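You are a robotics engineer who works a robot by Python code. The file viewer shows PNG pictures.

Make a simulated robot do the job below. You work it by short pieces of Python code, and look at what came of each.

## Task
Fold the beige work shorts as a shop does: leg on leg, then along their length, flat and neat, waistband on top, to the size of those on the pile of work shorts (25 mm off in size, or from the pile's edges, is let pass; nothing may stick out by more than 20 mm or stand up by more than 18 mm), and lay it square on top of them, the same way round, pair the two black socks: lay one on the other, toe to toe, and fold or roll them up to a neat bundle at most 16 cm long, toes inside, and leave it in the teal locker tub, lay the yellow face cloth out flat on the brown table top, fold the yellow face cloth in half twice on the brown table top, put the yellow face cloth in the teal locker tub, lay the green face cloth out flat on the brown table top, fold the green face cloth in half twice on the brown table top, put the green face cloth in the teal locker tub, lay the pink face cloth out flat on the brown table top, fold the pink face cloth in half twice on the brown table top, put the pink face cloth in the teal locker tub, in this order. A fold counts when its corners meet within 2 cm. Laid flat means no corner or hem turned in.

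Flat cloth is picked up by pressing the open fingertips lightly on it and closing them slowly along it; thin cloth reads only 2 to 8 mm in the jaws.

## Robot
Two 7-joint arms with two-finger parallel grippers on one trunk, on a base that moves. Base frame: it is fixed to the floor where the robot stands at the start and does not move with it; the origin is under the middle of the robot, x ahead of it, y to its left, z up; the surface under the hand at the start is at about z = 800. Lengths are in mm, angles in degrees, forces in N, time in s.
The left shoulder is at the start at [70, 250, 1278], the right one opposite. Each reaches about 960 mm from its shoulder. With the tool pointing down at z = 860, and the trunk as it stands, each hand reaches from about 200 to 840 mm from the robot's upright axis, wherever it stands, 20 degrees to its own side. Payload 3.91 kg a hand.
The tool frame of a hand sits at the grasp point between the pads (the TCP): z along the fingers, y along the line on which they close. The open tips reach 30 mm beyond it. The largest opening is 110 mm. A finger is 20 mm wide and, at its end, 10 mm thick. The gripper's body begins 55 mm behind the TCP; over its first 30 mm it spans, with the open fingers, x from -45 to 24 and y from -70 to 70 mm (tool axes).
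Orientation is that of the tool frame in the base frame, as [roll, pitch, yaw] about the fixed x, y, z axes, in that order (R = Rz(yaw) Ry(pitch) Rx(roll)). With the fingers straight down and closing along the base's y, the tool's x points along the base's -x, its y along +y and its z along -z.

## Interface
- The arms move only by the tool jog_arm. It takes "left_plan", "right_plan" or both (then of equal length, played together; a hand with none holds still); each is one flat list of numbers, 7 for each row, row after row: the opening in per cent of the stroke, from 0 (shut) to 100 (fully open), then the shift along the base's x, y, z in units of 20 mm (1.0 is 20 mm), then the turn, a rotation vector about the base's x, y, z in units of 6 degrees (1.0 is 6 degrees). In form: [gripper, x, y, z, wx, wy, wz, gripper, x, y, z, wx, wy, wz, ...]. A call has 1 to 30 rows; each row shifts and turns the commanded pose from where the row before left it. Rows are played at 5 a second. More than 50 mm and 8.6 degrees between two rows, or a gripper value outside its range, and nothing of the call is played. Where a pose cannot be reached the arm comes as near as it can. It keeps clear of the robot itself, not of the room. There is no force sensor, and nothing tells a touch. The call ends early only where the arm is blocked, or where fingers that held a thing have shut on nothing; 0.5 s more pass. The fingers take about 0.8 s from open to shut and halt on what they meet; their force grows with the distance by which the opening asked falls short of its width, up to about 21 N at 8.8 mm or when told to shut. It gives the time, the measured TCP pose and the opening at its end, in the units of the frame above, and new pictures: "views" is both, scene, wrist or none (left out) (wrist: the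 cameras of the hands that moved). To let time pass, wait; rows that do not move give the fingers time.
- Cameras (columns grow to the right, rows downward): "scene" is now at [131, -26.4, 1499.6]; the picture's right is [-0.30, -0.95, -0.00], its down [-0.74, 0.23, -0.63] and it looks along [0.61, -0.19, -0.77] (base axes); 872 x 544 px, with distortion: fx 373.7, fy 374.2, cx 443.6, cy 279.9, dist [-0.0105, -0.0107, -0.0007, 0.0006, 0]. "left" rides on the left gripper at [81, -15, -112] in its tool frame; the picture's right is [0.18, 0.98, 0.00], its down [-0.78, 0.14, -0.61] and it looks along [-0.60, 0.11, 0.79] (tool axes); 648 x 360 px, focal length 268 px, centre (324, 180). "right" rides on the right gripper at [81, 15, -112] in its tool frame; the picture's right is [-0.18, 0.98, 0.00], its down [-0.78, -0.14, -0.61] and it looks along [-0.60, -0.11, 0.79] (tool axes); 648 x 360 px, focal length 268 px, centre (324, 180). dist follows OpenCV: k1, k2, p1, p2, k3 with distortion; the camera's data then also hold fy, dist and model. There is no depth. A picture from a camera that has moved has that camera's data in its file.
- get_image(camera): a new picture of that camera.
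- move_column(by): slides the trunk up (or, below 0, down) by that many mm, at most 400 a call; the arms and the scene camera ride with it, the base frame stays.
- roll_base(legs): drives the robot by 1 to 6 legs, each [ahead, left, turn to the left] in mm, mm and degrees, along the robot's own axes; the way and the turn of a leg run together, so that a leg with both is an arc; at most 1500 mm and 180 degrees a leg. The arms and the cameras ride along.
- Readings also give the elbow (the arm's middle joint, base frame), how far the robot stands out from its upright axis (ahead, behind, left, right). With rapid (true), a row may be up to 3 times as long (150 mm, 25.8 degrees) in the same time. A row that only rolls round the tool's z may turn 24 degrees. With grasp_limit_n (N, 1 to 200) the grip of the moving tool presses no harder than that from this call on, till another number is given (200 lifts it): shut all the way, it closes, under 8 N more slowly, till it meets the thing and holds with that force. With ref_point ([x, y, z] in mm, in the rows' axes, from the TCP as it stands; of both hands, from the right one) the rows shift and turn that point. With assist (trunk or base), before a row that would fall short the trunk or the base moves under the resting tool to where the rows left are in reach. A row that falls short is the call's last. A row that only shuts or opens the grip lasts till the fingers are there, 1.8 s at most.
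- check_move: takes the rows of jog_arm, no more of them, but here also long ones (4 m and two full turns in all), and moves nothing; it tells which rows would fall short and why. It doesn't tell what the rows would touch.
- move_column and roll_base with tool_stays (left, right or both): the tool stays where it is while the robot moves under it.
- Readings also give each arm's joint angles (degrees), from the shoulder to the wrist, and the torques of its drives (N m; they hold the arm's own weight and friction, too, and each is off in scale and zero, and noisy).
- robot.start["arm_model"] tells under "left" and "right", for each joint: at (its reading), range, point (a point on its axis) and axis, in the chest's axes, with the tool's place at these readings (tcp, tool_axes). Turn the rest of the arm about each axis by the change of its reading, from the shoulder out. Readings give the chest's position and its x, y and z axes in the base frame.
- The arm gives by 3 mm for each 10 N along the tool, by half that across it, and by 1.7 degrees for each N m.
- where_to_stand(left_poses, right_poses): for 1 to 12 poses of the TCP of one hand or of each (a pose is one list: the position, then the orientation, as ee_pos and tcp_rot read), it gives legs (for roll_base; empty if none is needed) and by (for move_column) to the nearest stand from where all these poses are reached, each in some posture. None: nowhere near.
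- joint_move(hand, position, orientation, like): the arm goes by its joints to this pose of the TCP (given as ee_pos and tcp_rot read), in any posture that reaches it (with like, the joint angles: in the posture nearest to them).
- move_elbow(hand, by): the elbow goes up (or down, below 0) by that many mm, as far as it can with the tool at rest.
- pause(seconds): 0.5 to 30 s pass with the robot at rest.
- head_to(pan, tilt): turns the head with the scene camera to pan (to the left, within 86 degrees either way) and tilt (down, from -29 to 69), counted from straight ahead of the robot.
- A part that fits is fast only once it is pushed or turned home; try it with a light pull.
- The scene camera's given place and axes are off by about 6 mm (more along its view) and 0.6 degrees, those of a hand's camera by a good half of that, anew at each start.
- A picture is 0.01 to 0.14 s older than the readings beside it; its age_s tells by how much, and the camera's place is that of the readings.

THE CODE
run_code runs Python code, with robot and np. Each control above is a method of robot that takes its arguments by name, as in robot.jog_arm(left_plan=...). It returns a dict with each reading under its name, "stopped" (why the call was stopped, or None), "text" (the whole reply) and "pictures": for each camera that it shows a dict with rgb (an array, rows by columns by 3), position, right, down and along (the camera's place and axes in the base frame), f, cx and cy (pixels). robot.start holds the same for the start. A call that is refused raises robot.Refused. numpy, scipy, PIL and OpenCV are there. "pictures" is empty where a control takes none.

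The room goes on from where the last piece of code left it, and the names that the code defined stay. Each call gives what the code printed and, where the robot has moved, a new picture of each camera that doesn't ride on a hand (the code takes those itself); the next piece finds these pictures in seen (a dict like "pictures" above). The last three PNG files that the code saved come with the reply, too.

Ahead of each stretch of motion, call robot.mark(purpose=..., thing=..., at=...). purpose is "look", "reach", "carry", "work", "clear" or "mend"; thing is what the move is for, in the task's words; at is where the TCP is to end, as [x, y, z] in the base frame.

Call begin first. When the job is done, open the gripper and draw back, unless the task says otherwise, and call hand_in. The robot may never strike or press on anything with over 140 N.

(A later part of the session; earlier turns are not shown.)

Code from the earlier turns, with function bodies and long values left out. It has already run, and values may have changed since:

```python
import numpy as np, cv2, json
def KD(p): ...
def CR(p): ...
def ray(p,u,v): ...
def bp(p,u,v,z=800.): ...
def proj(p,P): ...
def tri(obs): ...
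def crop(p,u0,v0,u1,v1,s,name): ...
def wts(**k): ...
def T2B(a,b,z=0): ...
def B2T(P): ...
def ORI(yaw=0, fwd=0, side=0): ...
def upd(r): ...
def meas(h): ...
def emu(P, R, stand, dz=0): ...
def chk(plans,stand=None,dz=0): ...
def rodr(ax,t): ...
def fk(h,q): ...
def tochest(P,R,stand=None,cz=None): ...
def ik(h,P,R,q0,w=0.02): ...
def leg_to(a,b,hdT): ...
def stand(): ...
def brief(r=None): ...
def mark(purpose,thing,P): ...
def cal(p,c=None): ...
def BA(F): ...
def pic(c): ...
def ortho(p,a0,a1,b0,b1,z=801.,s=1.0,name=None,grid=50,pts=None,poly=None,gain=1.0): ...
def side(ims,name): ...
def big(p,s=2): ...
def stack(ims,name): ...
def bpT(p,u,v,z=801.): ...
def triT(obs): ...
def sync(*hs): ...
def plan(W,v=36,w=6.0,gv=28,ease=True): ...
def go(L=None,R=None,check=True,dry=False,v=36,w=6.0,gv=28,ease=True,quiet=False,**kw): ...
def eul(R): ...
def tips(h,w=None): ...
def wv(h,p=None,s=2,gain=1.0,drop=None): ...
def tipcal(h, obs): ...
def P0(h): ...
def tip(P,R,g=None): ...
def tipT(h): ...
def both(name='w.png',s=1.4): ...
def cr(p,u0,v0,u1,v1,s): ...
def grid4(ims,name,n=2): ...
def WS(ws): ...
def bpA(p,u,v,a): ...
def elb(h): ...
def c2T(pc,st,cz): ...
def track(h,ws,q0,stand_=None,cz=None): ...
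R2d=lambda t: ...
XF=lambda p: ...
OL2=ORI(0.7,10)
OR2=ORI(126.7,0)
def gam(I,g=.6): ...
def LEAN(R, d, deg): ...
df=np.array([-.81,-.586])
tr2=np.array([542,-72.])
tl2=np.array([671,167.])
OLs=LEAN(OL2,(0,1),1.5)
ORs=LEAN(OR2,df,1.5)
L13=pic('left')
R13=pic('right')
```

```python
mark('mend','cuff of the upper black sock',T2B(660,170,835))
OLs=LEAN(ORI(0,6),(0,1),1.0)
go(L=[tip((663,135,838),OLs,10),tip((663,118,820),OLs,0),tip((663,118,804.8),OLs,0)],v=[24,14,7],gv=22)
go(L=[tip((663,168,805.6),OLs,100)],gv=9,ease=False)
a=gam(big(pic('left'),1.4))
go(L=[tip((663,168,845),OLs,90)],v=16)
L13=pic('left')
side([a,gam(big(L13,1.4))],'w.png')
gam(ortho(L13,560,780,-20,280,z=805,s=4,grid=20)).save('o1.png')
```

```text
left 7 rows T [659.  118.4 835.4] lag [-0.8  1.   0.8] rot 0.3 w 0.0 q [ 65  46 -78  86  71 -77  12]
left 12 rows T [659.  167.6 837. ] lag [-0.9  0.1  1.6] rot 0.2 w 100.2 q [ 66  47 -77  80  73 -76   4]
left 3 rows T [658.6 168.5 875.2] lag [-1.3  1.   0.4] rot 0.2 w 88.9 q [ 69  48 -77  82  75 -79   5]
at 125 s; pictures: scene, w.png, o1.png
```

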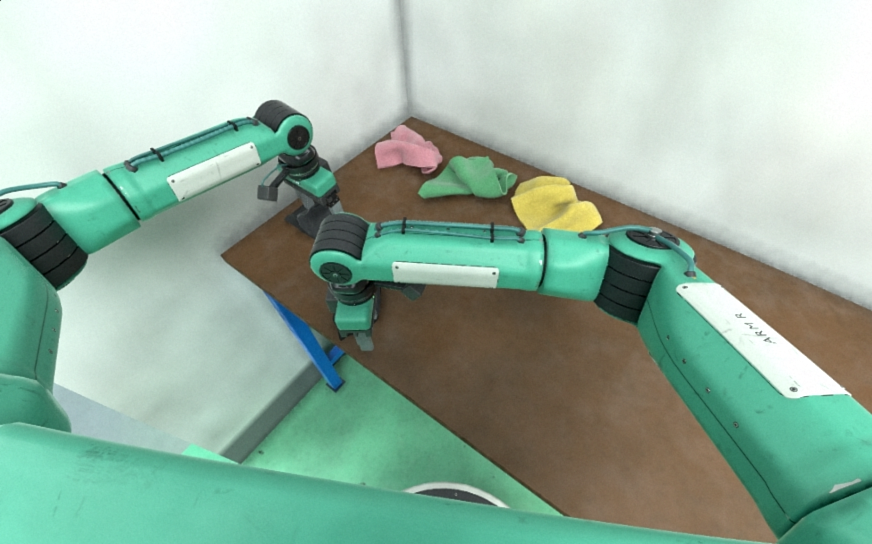

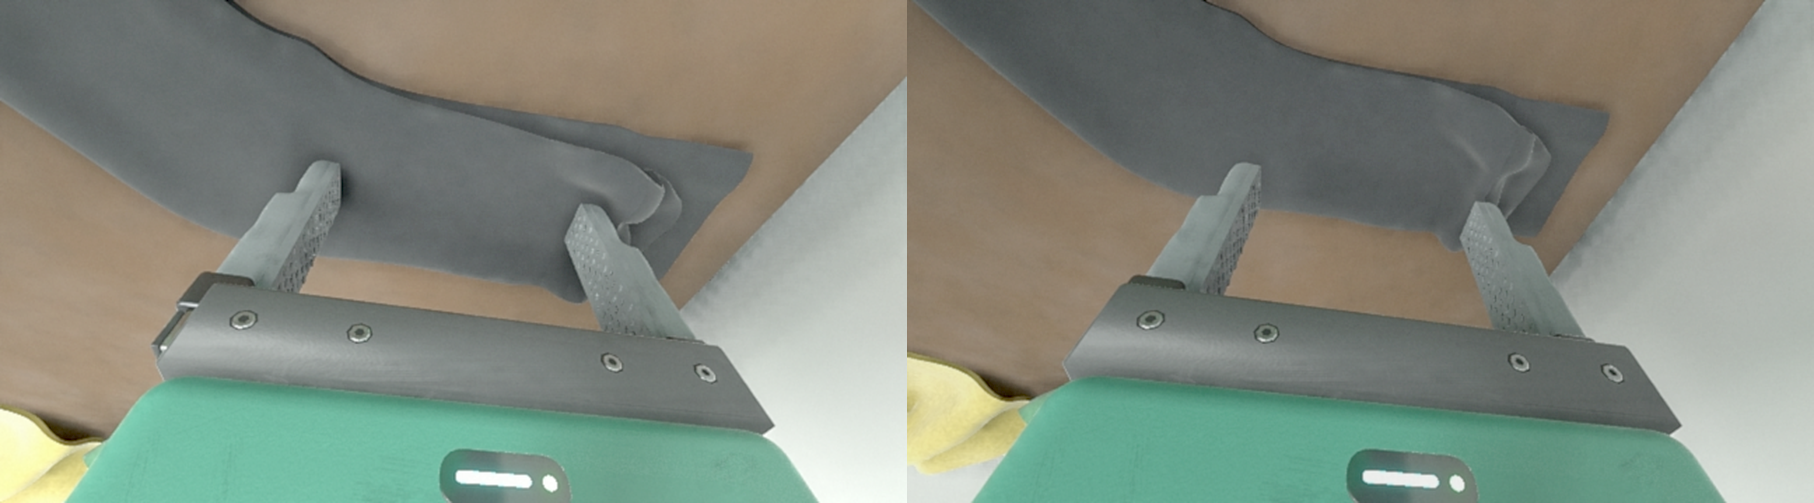

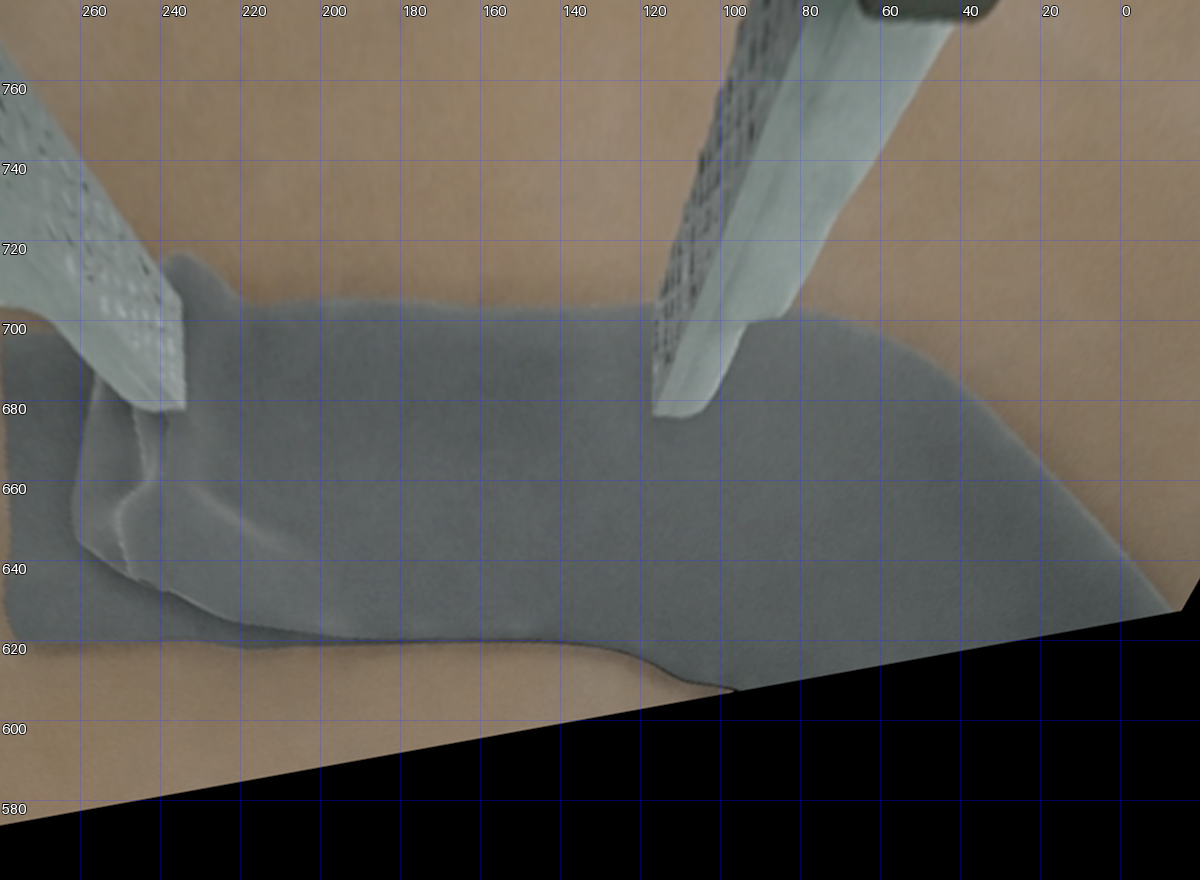

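```python
R13=pic('right');S13=pic('scene')
side([gam(ortho(R13,440,760,-140,300,z=804,s=2.5,grid=20)),gam(ortho(S13,440,760,-140,300,z=804,s=1.6,grid=20))],'o1.png')
gam(big(R13,2)).save('w.png')
```

```text
at 125 s; pictures: o1.png, w.png
```

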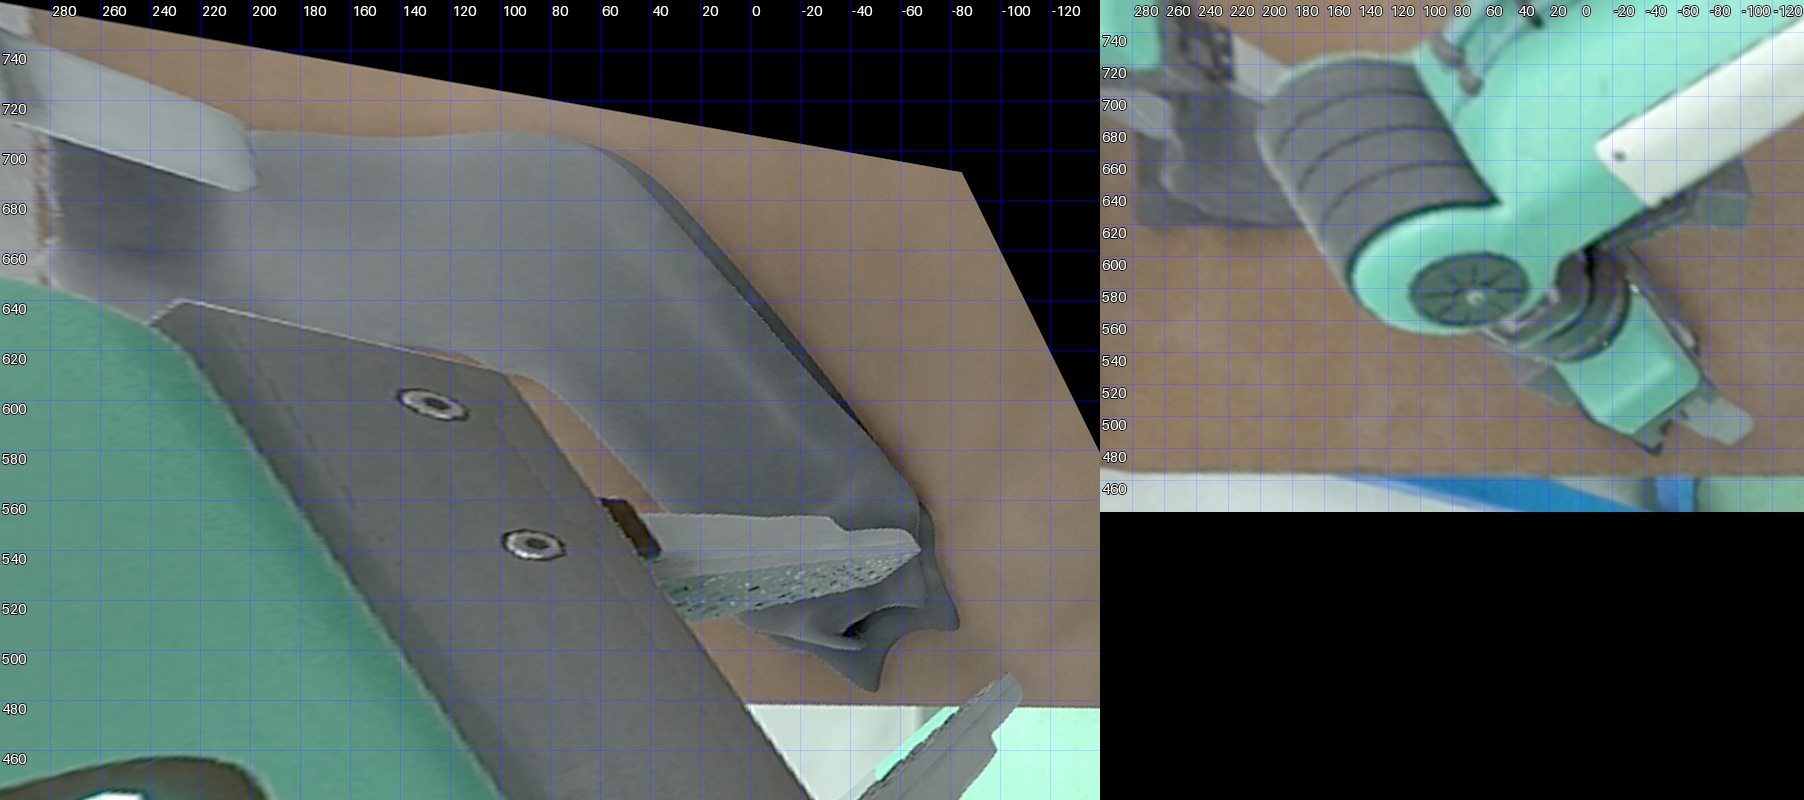

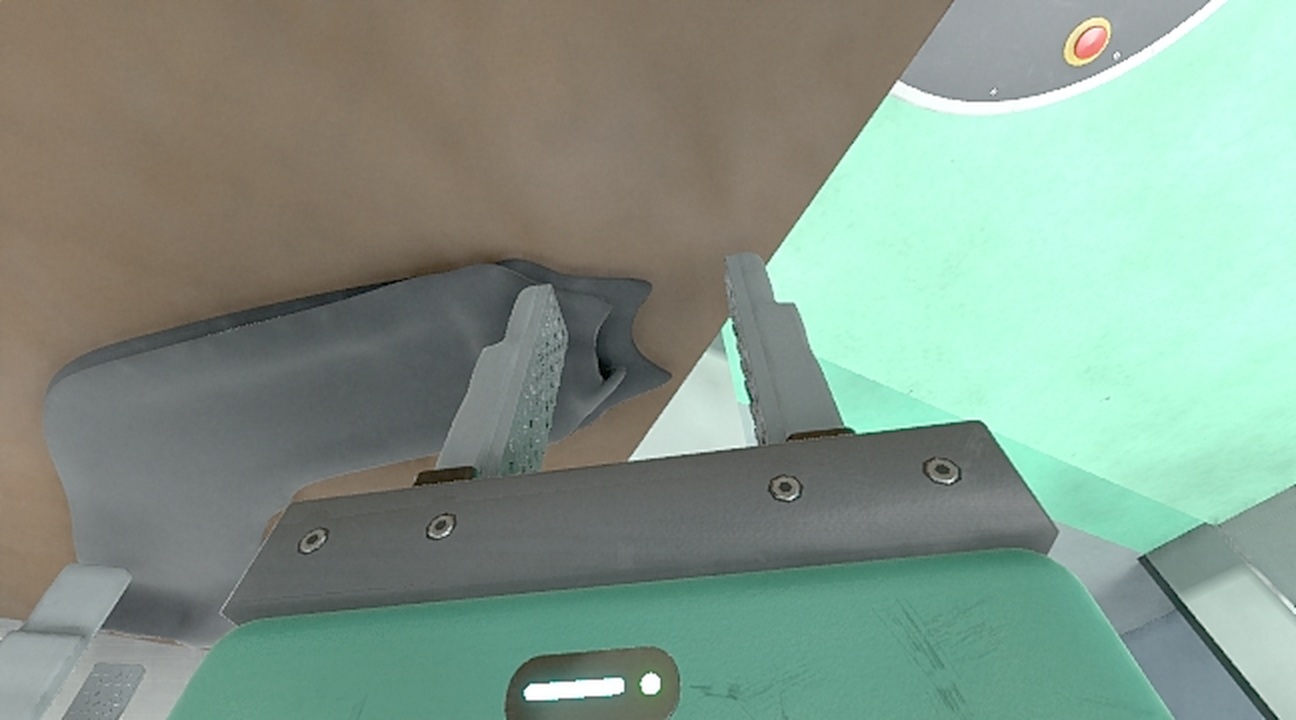

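```python
df=np.array([-.755,-.657]);OR3=ORI(131,0);c=np.array([517,-47.5])
mark('reach','toes of the two black socks',T2B(*c,830))
O6=ORI(0,6)
go(L=[tip((662,165,820),O6,86),tip((662,165,805),O6,86)],R=[tip((*c,820),OR3,48),tip((*c,798.5),OR3,48)],v=[16,8])
a=gam(big(pic('right'),1.4))
mark('work','pinch the toes of the two black socks',T2B(*(c-df*16),830))
go(R=[tip((*(c-df*16),798.5),OR3,16)],gv=6,ease=False)
go(R=[(None,None,0)])
side([a,gam(big(pic('right'),1.4))],'w.png')
```

```text
left 6 rows T [657.7 165.1 835.9] lag [-1.1  0.1  1.1] rot 0.1 w 86.2 q [ 66  47 -77  79  74 -76   4]
right 6 rows T [516.7 -46.6 831.7] lag [-0.3  0.9  3.2] rot 0.5 w 47.6 q [ 67 -12 -93  77  67 -87 -14]
right 6 rows T [528.6 -36.5 831.7] lag [-0.5  0.4  3.2] rot 0.3 w 15.6 q [ 68 -13 -92  73  68 -87 -16]
right 1 rows T [529.8 -35.9 831.7] lag [0.7 1.1 3.2] rot 0.3 w 3.1 q [ 68 -13 -92  73  68 -87 -17]
at 129 s; pictures: scene, w.png
```

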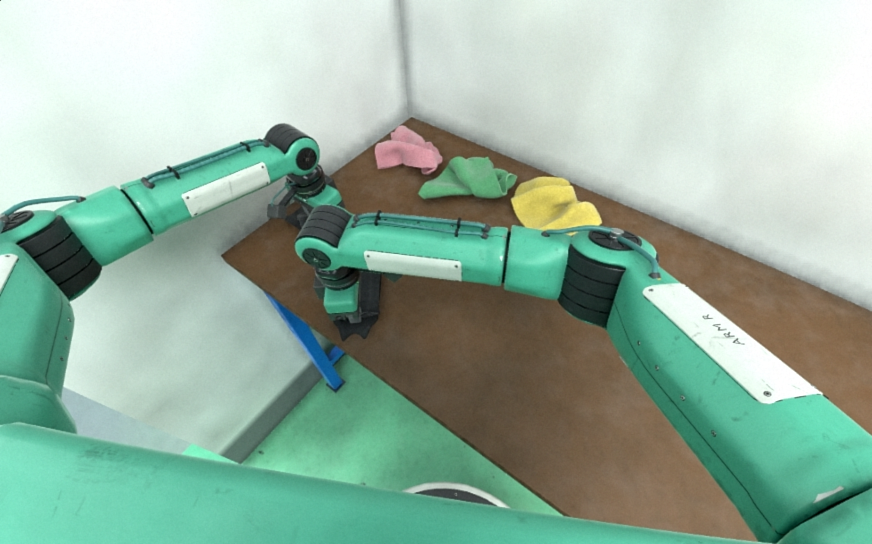

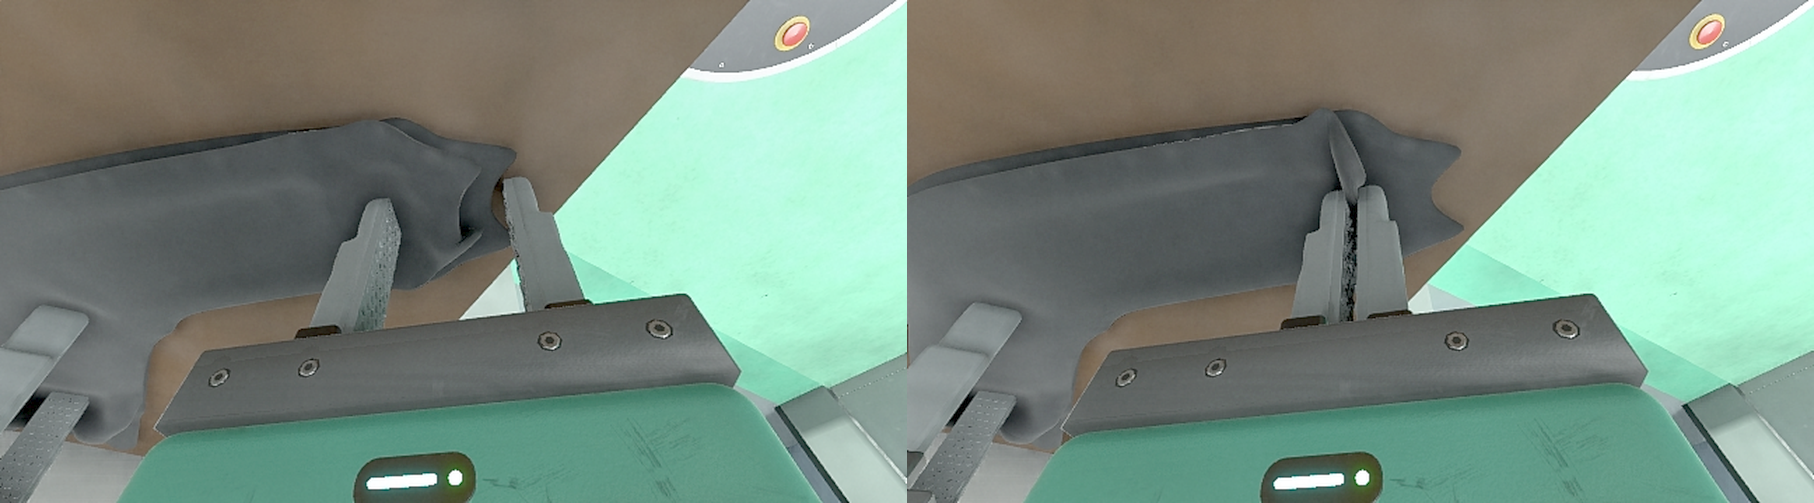

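```python
mark('mend','toes of the two black socks',T2B(*c,830))
c2=c+df*2
go(R=[tip((*c2,801.5),LEAN(OR3,df,2),52)],gv=8,ease=False)
OR4=LEAN(OR3,-df,5)
go(R=[tip((*c2,797.5),OR4,52)],w=4)
a=gam(big(pic('right'),1.4))
go(R=[tip((*(c2-df*10),797),OR4,32)],gv=5,ease=False)
side([a,gam(big(pic('right'),1.4))],'w.png')
```

```text
right 7 rows T [516.4 -46.5 833.3] lag [0.1 1.6 1.8] rot 0.4 w 51.9 q [ 67 -12 -92  76  69 -88 -15]
right 2 rows T [513.3 -49.4 830.5] lag [-0.2  1.1  3.1] rot 0.3 w 51.9 q [ 67 -11 -94  80  63 -86 -10]
right 4 rows T [519.6 -43.9 830.1] lag [-1.4  0.   3.2] rot 0.1 w 32.0 q [ 67 -12 -94  79  63 -86 -12]
at 133 s; pictures: scene, w.png
```

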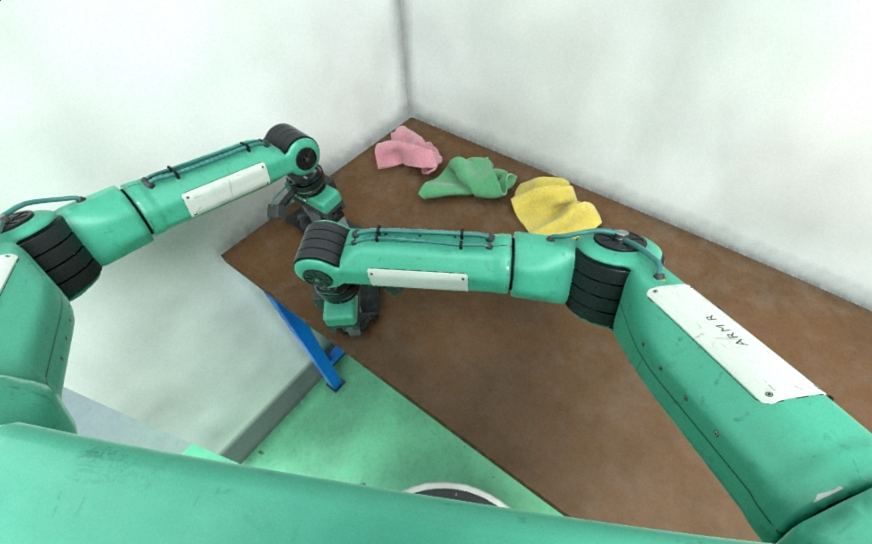

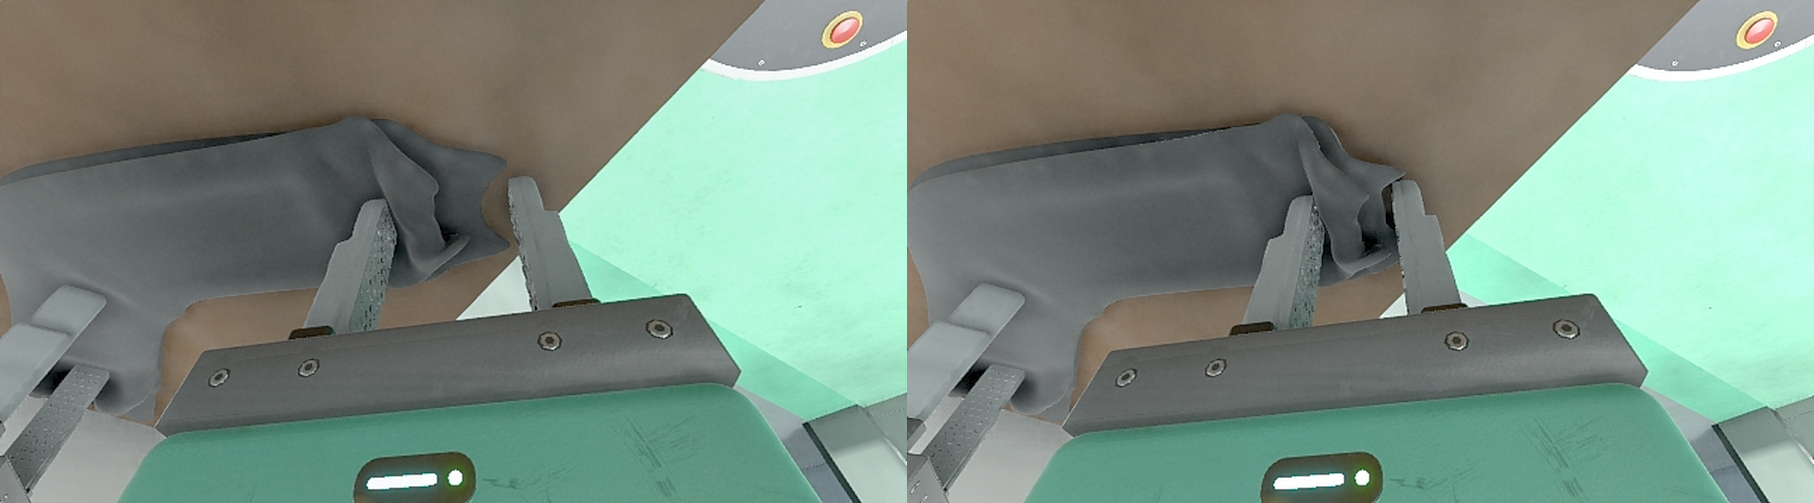

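```python
OR5=LEAN(OR3,-df,7)
go(R=[tip((*(c2-df*17),796.5),OR5,16)],gv=5,ease=False)
go(R=[(None,None,0)])
print(tipT('right'))
R14=pic('right');side([gam(big(R14,1.4)),gam(cr(R14,240,50,440,200,3.4))],'w.png')
```

```text
right 4 rows T [524.1 -39.5 830.5] lag [-1.5  0.5  4.2] rot 0.4 w 15.2 q [ 68 -12 -94  78  62 -85 -12]
right 1 rows T [525.  -38.8 830.8] lag [-0.5  1.2  4.5] rot 0.2 w 5.5 q [ 68 -12 -94  78  61 -85 -11]
[527.9 -36.4 801. ]
at 135 s; pictures: scene, w.png
```

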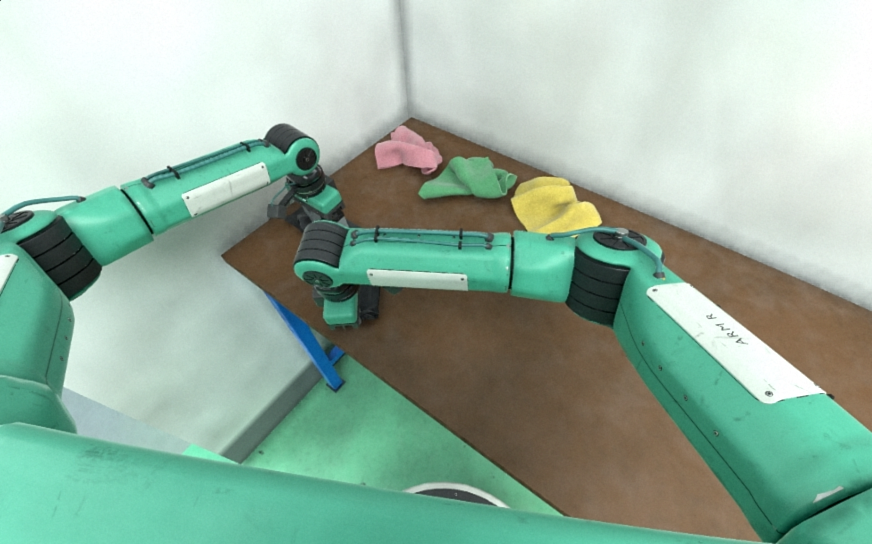

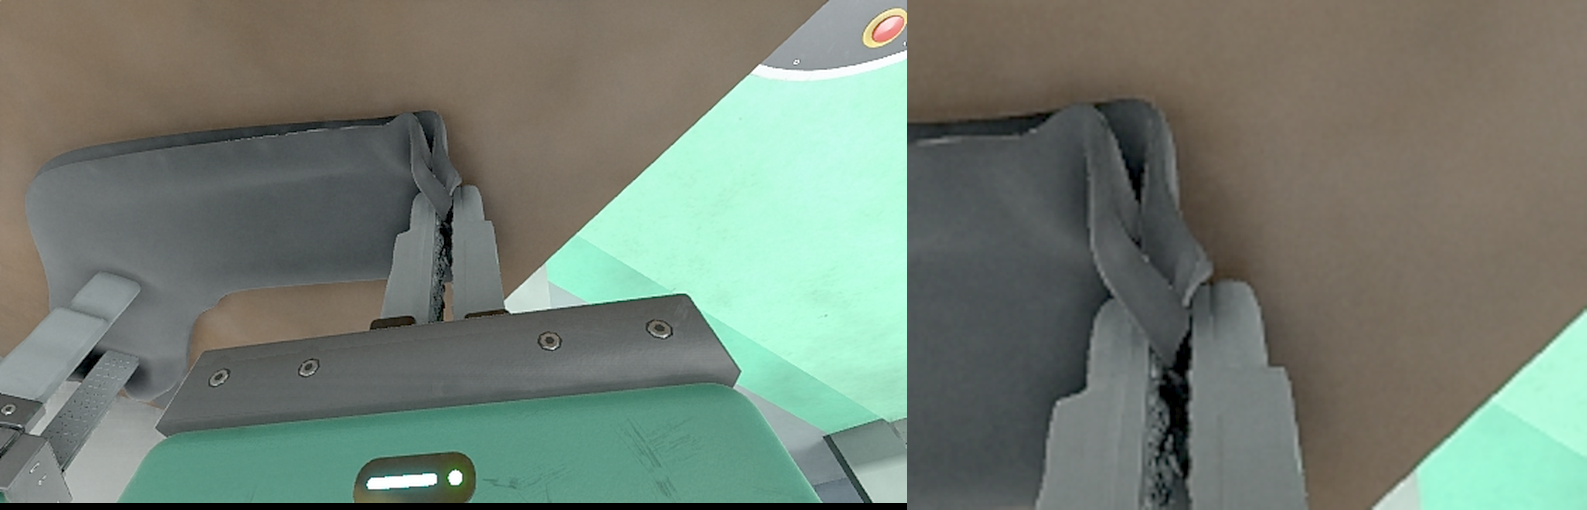

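```python
sh=np.array([15,-150.]);t0=np.array([528,-37.])
mark('carry','pair of black socks, away from the wall',T2B(*(t0+sh),840))
go(L=[tip((662,163,804),O6),tip((662+sh[0],165+sh[1],804),O6)],R=[tip((*(t0+[0,-2]),809),OR5),tip((*(t0+sh),811),OR3)],v=[5,20])
mark('clear','pair of black socks',T2B(660,130,900))
go(L=[tip((675,25,835),O6),tip((660,120,880),O6,50)],v=[16,30])
L14=pic('left');R14=pic('right')
side([gam(ortho(L14,480,760,-240,180,z=804,s=2.1,grid=20)),gam(ortho(R14,480,760,-240,180,z=804,s=2.1,grid=20))],'o1.png')
side([gam(big(L14,1.4)),gam(big(R14,1.4))],'w.png')
```

```text
left 10 rows T [672.5  15.2 835.4] lag [-1.4  0.2  1.6] rot 0.2 w 86.2 q [ 65  40 -80  94  68 -80  25]
right 10 rows T [ 543.2 -186.3  841.2] lag [0.2 0.7 0.2] rot 0.2 w 5.1 q [ 68   8 -94 104  67 -89  -5]
left 6 rows T [655.8 120.5 910.6] lag [-1.1  0.5  0.8] rot 0.3 w 49.5 q [ 71  48 -76  90  76 -84  12]
at 140 s; pictures: scene, o1.png, w.png
```

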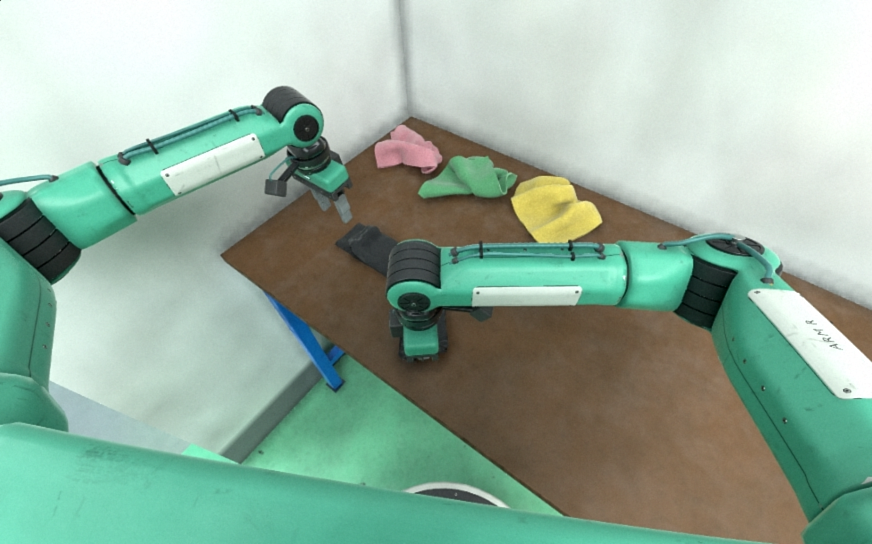

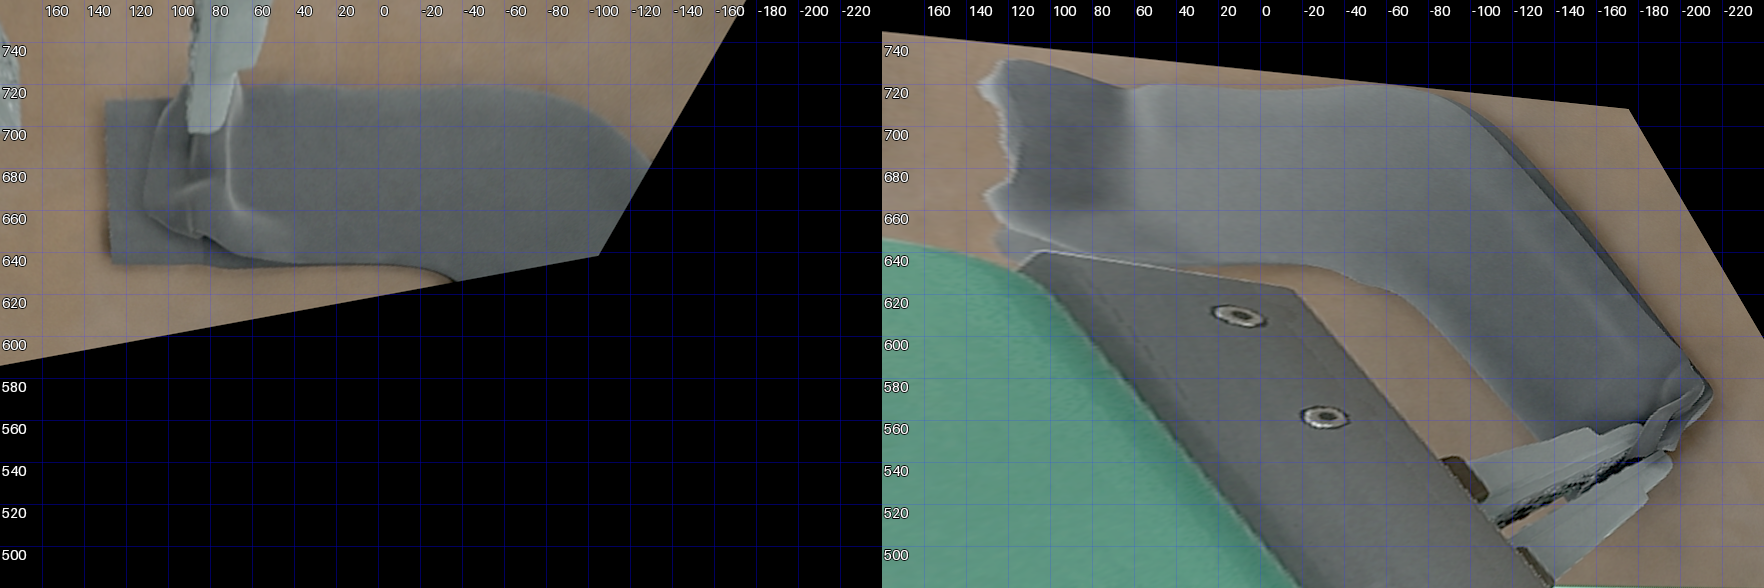

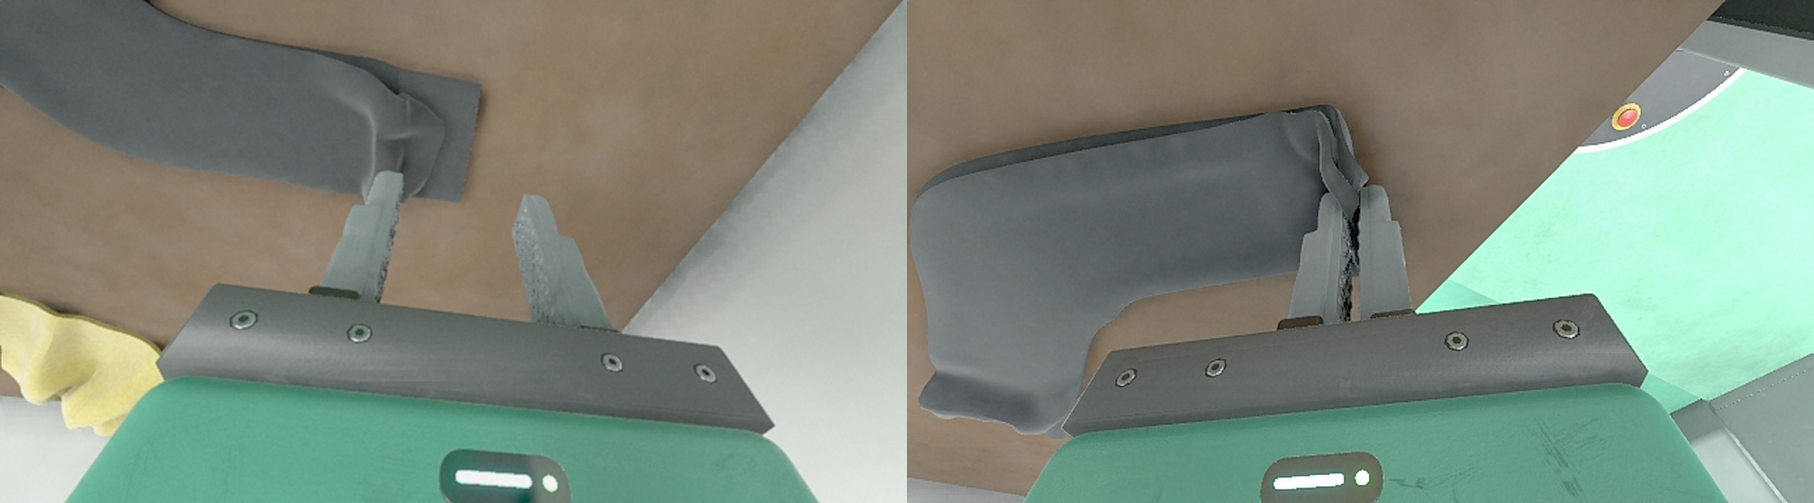

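```python
H=np.array([671,-72.]);df=np.array([-.744,-.668])
mark('work','fold the toes of the black socks in',T2B(*(H+df*30),845))
go(R=[tip((*(H+df*158),840),LEAN(OR3,df,2)),tip((*(H+df*112),858),LEAN(OR3,df,12)),tip((*(H+df*66),846),LEAN(OR3,df,24)),tip((*(H+df*42),820),LEAN(OR3,df,30))],v=18)
L14=pic('left');R14=pic('right')
side([gam(big(L14,1.4)),gam(big(R14,1.4))],'w.png')
```

```text
right 10 rows T [650.5 -88.4 845.2] lag [-0.4  1.6 -0.8] rot 0.2 w 5.1 q [  70  -10  -85   49   91 -104  -43]
at 142 s; pictures: scene, w.png
```

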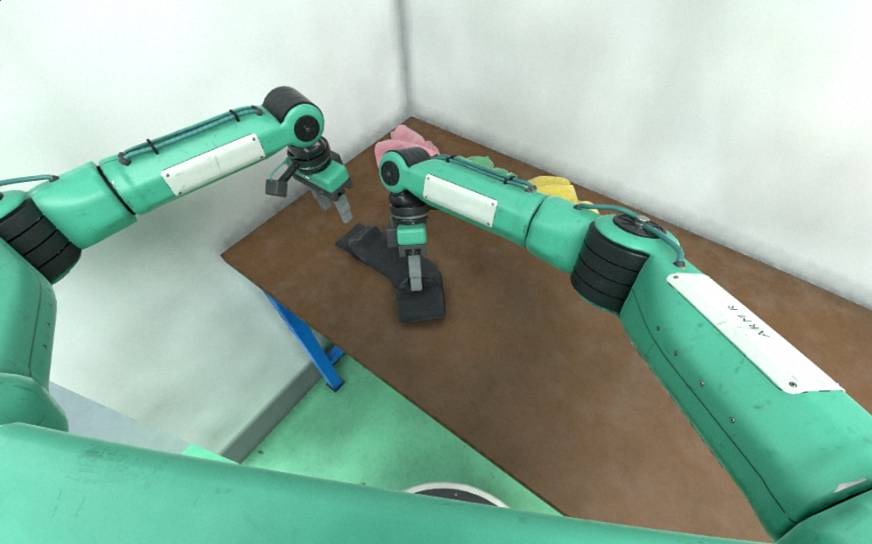

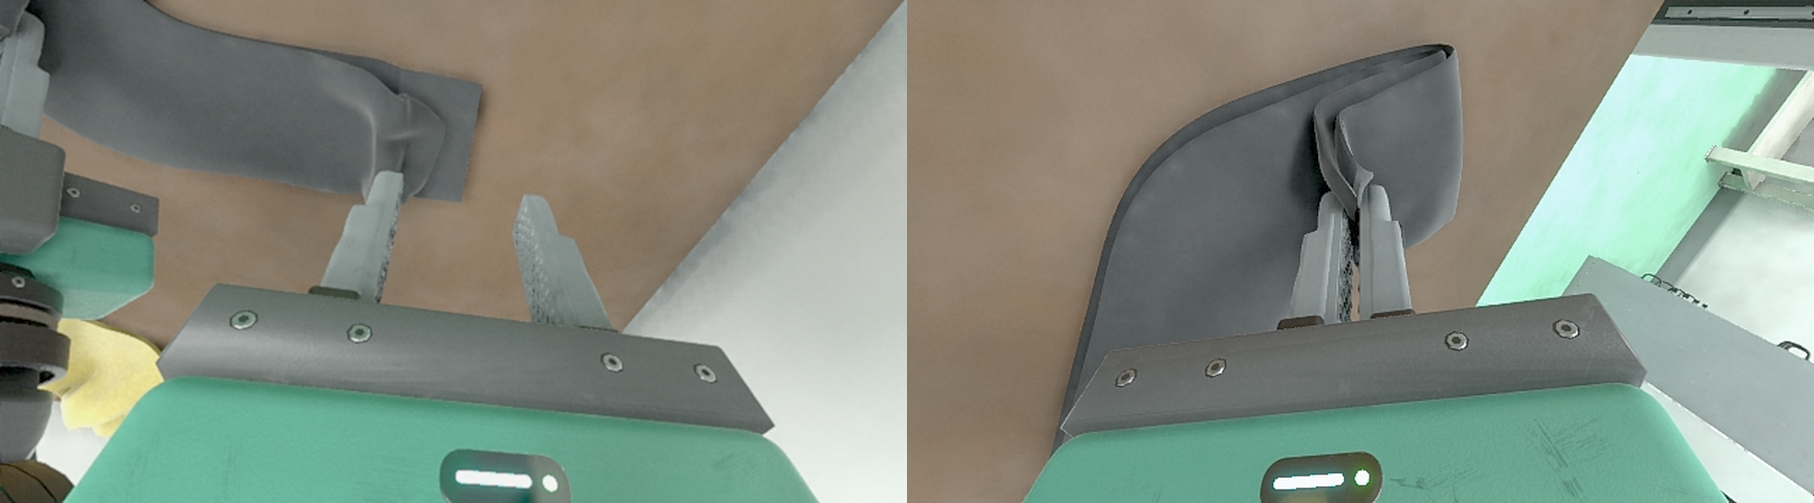

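```python
mark('clear','toes of the black socks',T2B(690,-330,900))
O30=LEAN(OR3,df,30)
go(R=[tip((*(H+df*48),824),O30,24),tip((*(H+df*26),834),O30,28),tip((*(H+df*22),870),LEAN(OR3,df,22),34)],v=12,gv=10)
mark('reach','folded end of the black socks',T2B(610,-125,880))
go(R=[((690,-200,925),ORI(115,0),60),((690,-335,900),ORI(90,0),100)],L=[((650,70,915),ORI(-15,4),50),tip((612,-120,850),ORI(-48,0),46)],w=7)
L14=pic('left');R14=pic('right');S14=pic('scene')
side([gam(big(L14,1.4)),gam(big(R14,1.4))],'w.png')
side([gam(ortho(L14,520,760,-240,40,z=810,s=3,grid=20)),gam(ortho(R14,520,760,-240,40,z=810,s=3,grid=20))],'o1.png')
```

```text
right 8 rows T [662.8 -78.  897.2] lag [-0.2  1.1 -0.6] rot 0.3 w 33.1 q [  75   -7  -85   57   90 -102  -38]
left 10 rows T [ 611.4 -119.5  880.7] lag [-0.6  0.5  0.7] rot 0.1 w 46.8 q [ 69  36 -84 112  71 -90  -1]
right 10 rows T [ 689.8 -334.   900.2] lag [-0.2  1.   0.2] rot 0.3 w 99.8 q [ 70  37 -85 117  73 -91  17]
at 148 s; pictures: scene, w.png, o1.png
```

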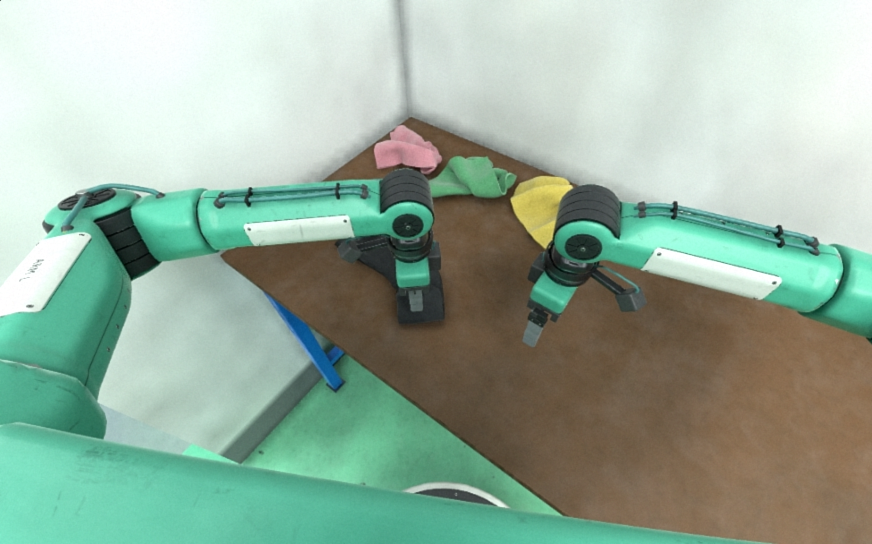

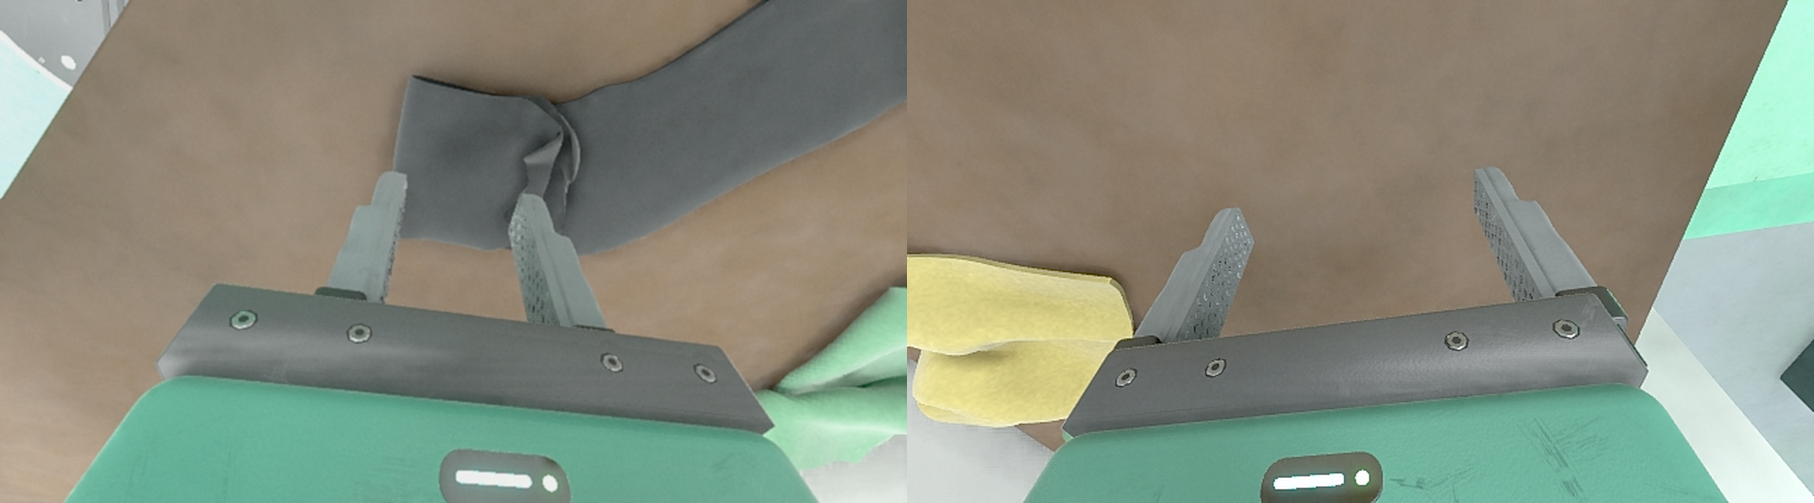

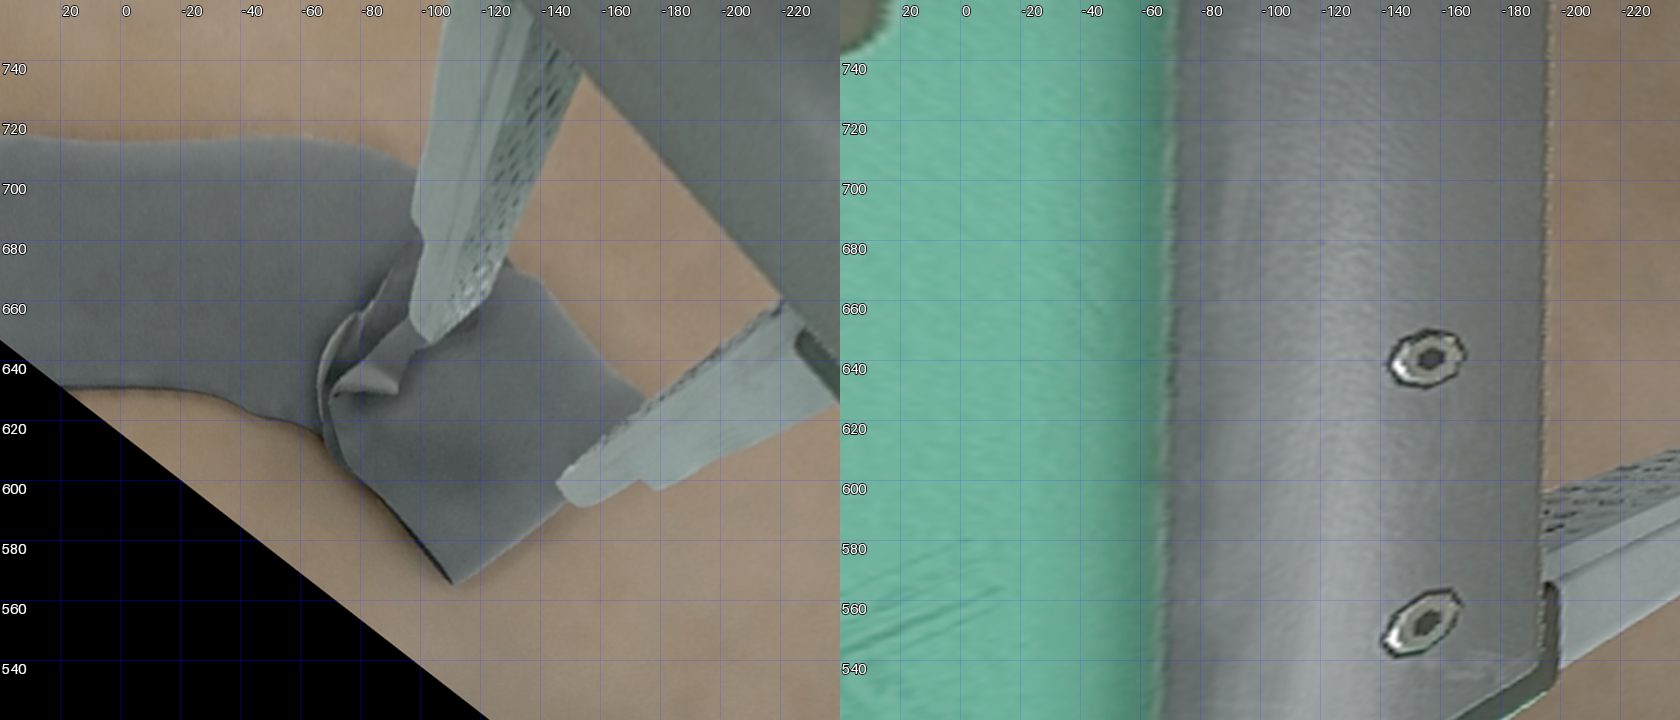

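```python
d2=np.array([.8,.6]);c=np.array([591,-145.])+d2*17
OL3=LEAN(ORI(-53,0),d2,7)
mark('reach','folded end of the black socks',T2B(*c,830))
go(L=[tip((*c,815),OL3,44),tip((*c,800.5),OL3,44)],v=[16,7])
a=gam(big(pic('left'),1.4))
mark('work','pinch the folded end of the black socks',T2B(*(c+d2*12),830))
go(L=[tip((*(c+d2*11),799.5),LEAN(ORI(-53,0),d2,9),22)],gv=5,ease=False)
go(L=[(None,None,0)])
print(tipT('left'))
side([a,gam(big(pic('left'),1.4))],'w.png')
```

```text
left 5 rows T [ 600.4 -136.5  834.1] lag [-1.3  0.5  3.8] rot 0.3 w 43.7 q [ 65  35 -89 114  58 -86   0]
left 5 rows T [ 608.4 -131.7  834.2] lag [-1.2 -0.7  5.1] rot 0.1 w 22.2 q [ 66  34 -90 114  57 -86   0]
left 1 rows T [ 609.5 -130.3  835. ] lag [-0.2  0.7  5.9] rot 0.6 w 9.0 q [ 66  35 -90 114  56 -85   0]
[ 613.5 -127.4  805.4]
at 155 s; pictures: scene, w.png
```

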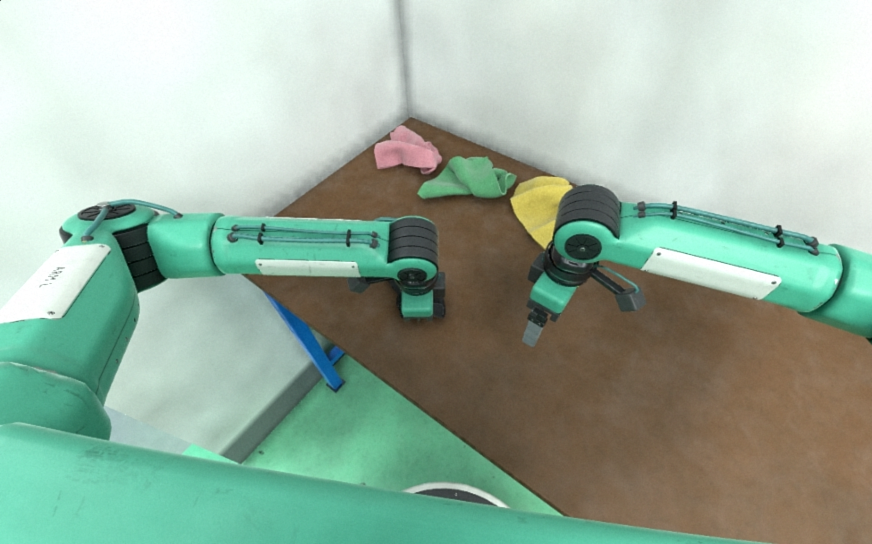

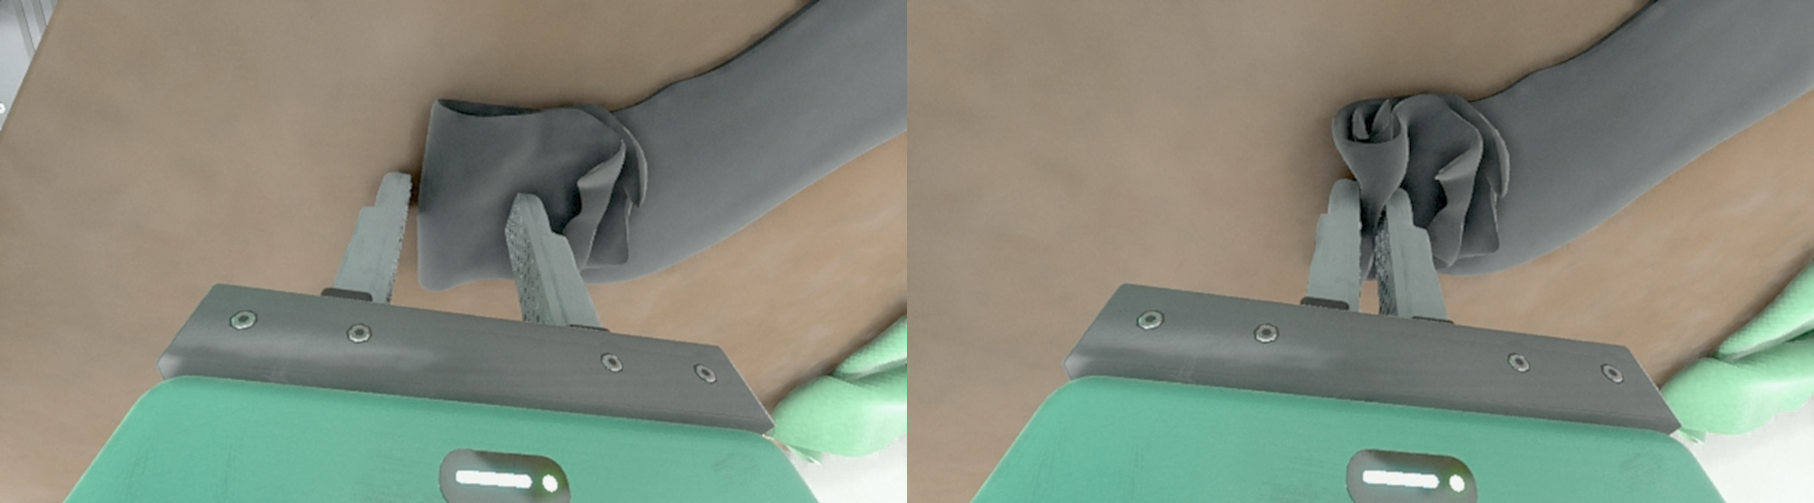

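```python
mark('work','fold the black socks at the heel',T2B(673,12,850))
def OY(y,lean): 
    d=(np.sin(np.radians(y)),-np.cos(np.radians(y)));return LEAN(ORI(y,0),d,lean)
go(L=[tip((618,-118,838),OY(-50,-4)),tip((634,-88,866),OY(-38,6)),tip((652,-54,872),OY(-22,15)),tip((667,-20,853),OY(-7,26)),tip((673,-2,825),OY(0,33))],v=16)
L14=pic('left');R14=pic('right');S14=pic('scene')
side([gam(big(L14,1.4)),gam(cr(S14,320,190,480,330,3.6))],'w.png')
```

```text
left 15 rows T [671.9  14.9 850.4] lag [-1.1  0.6  0.2] rot 0.2 w 7.4 q [ 60  40 -69  78 101 -83   4]
at 159 s; pictures: scene, w.png
```

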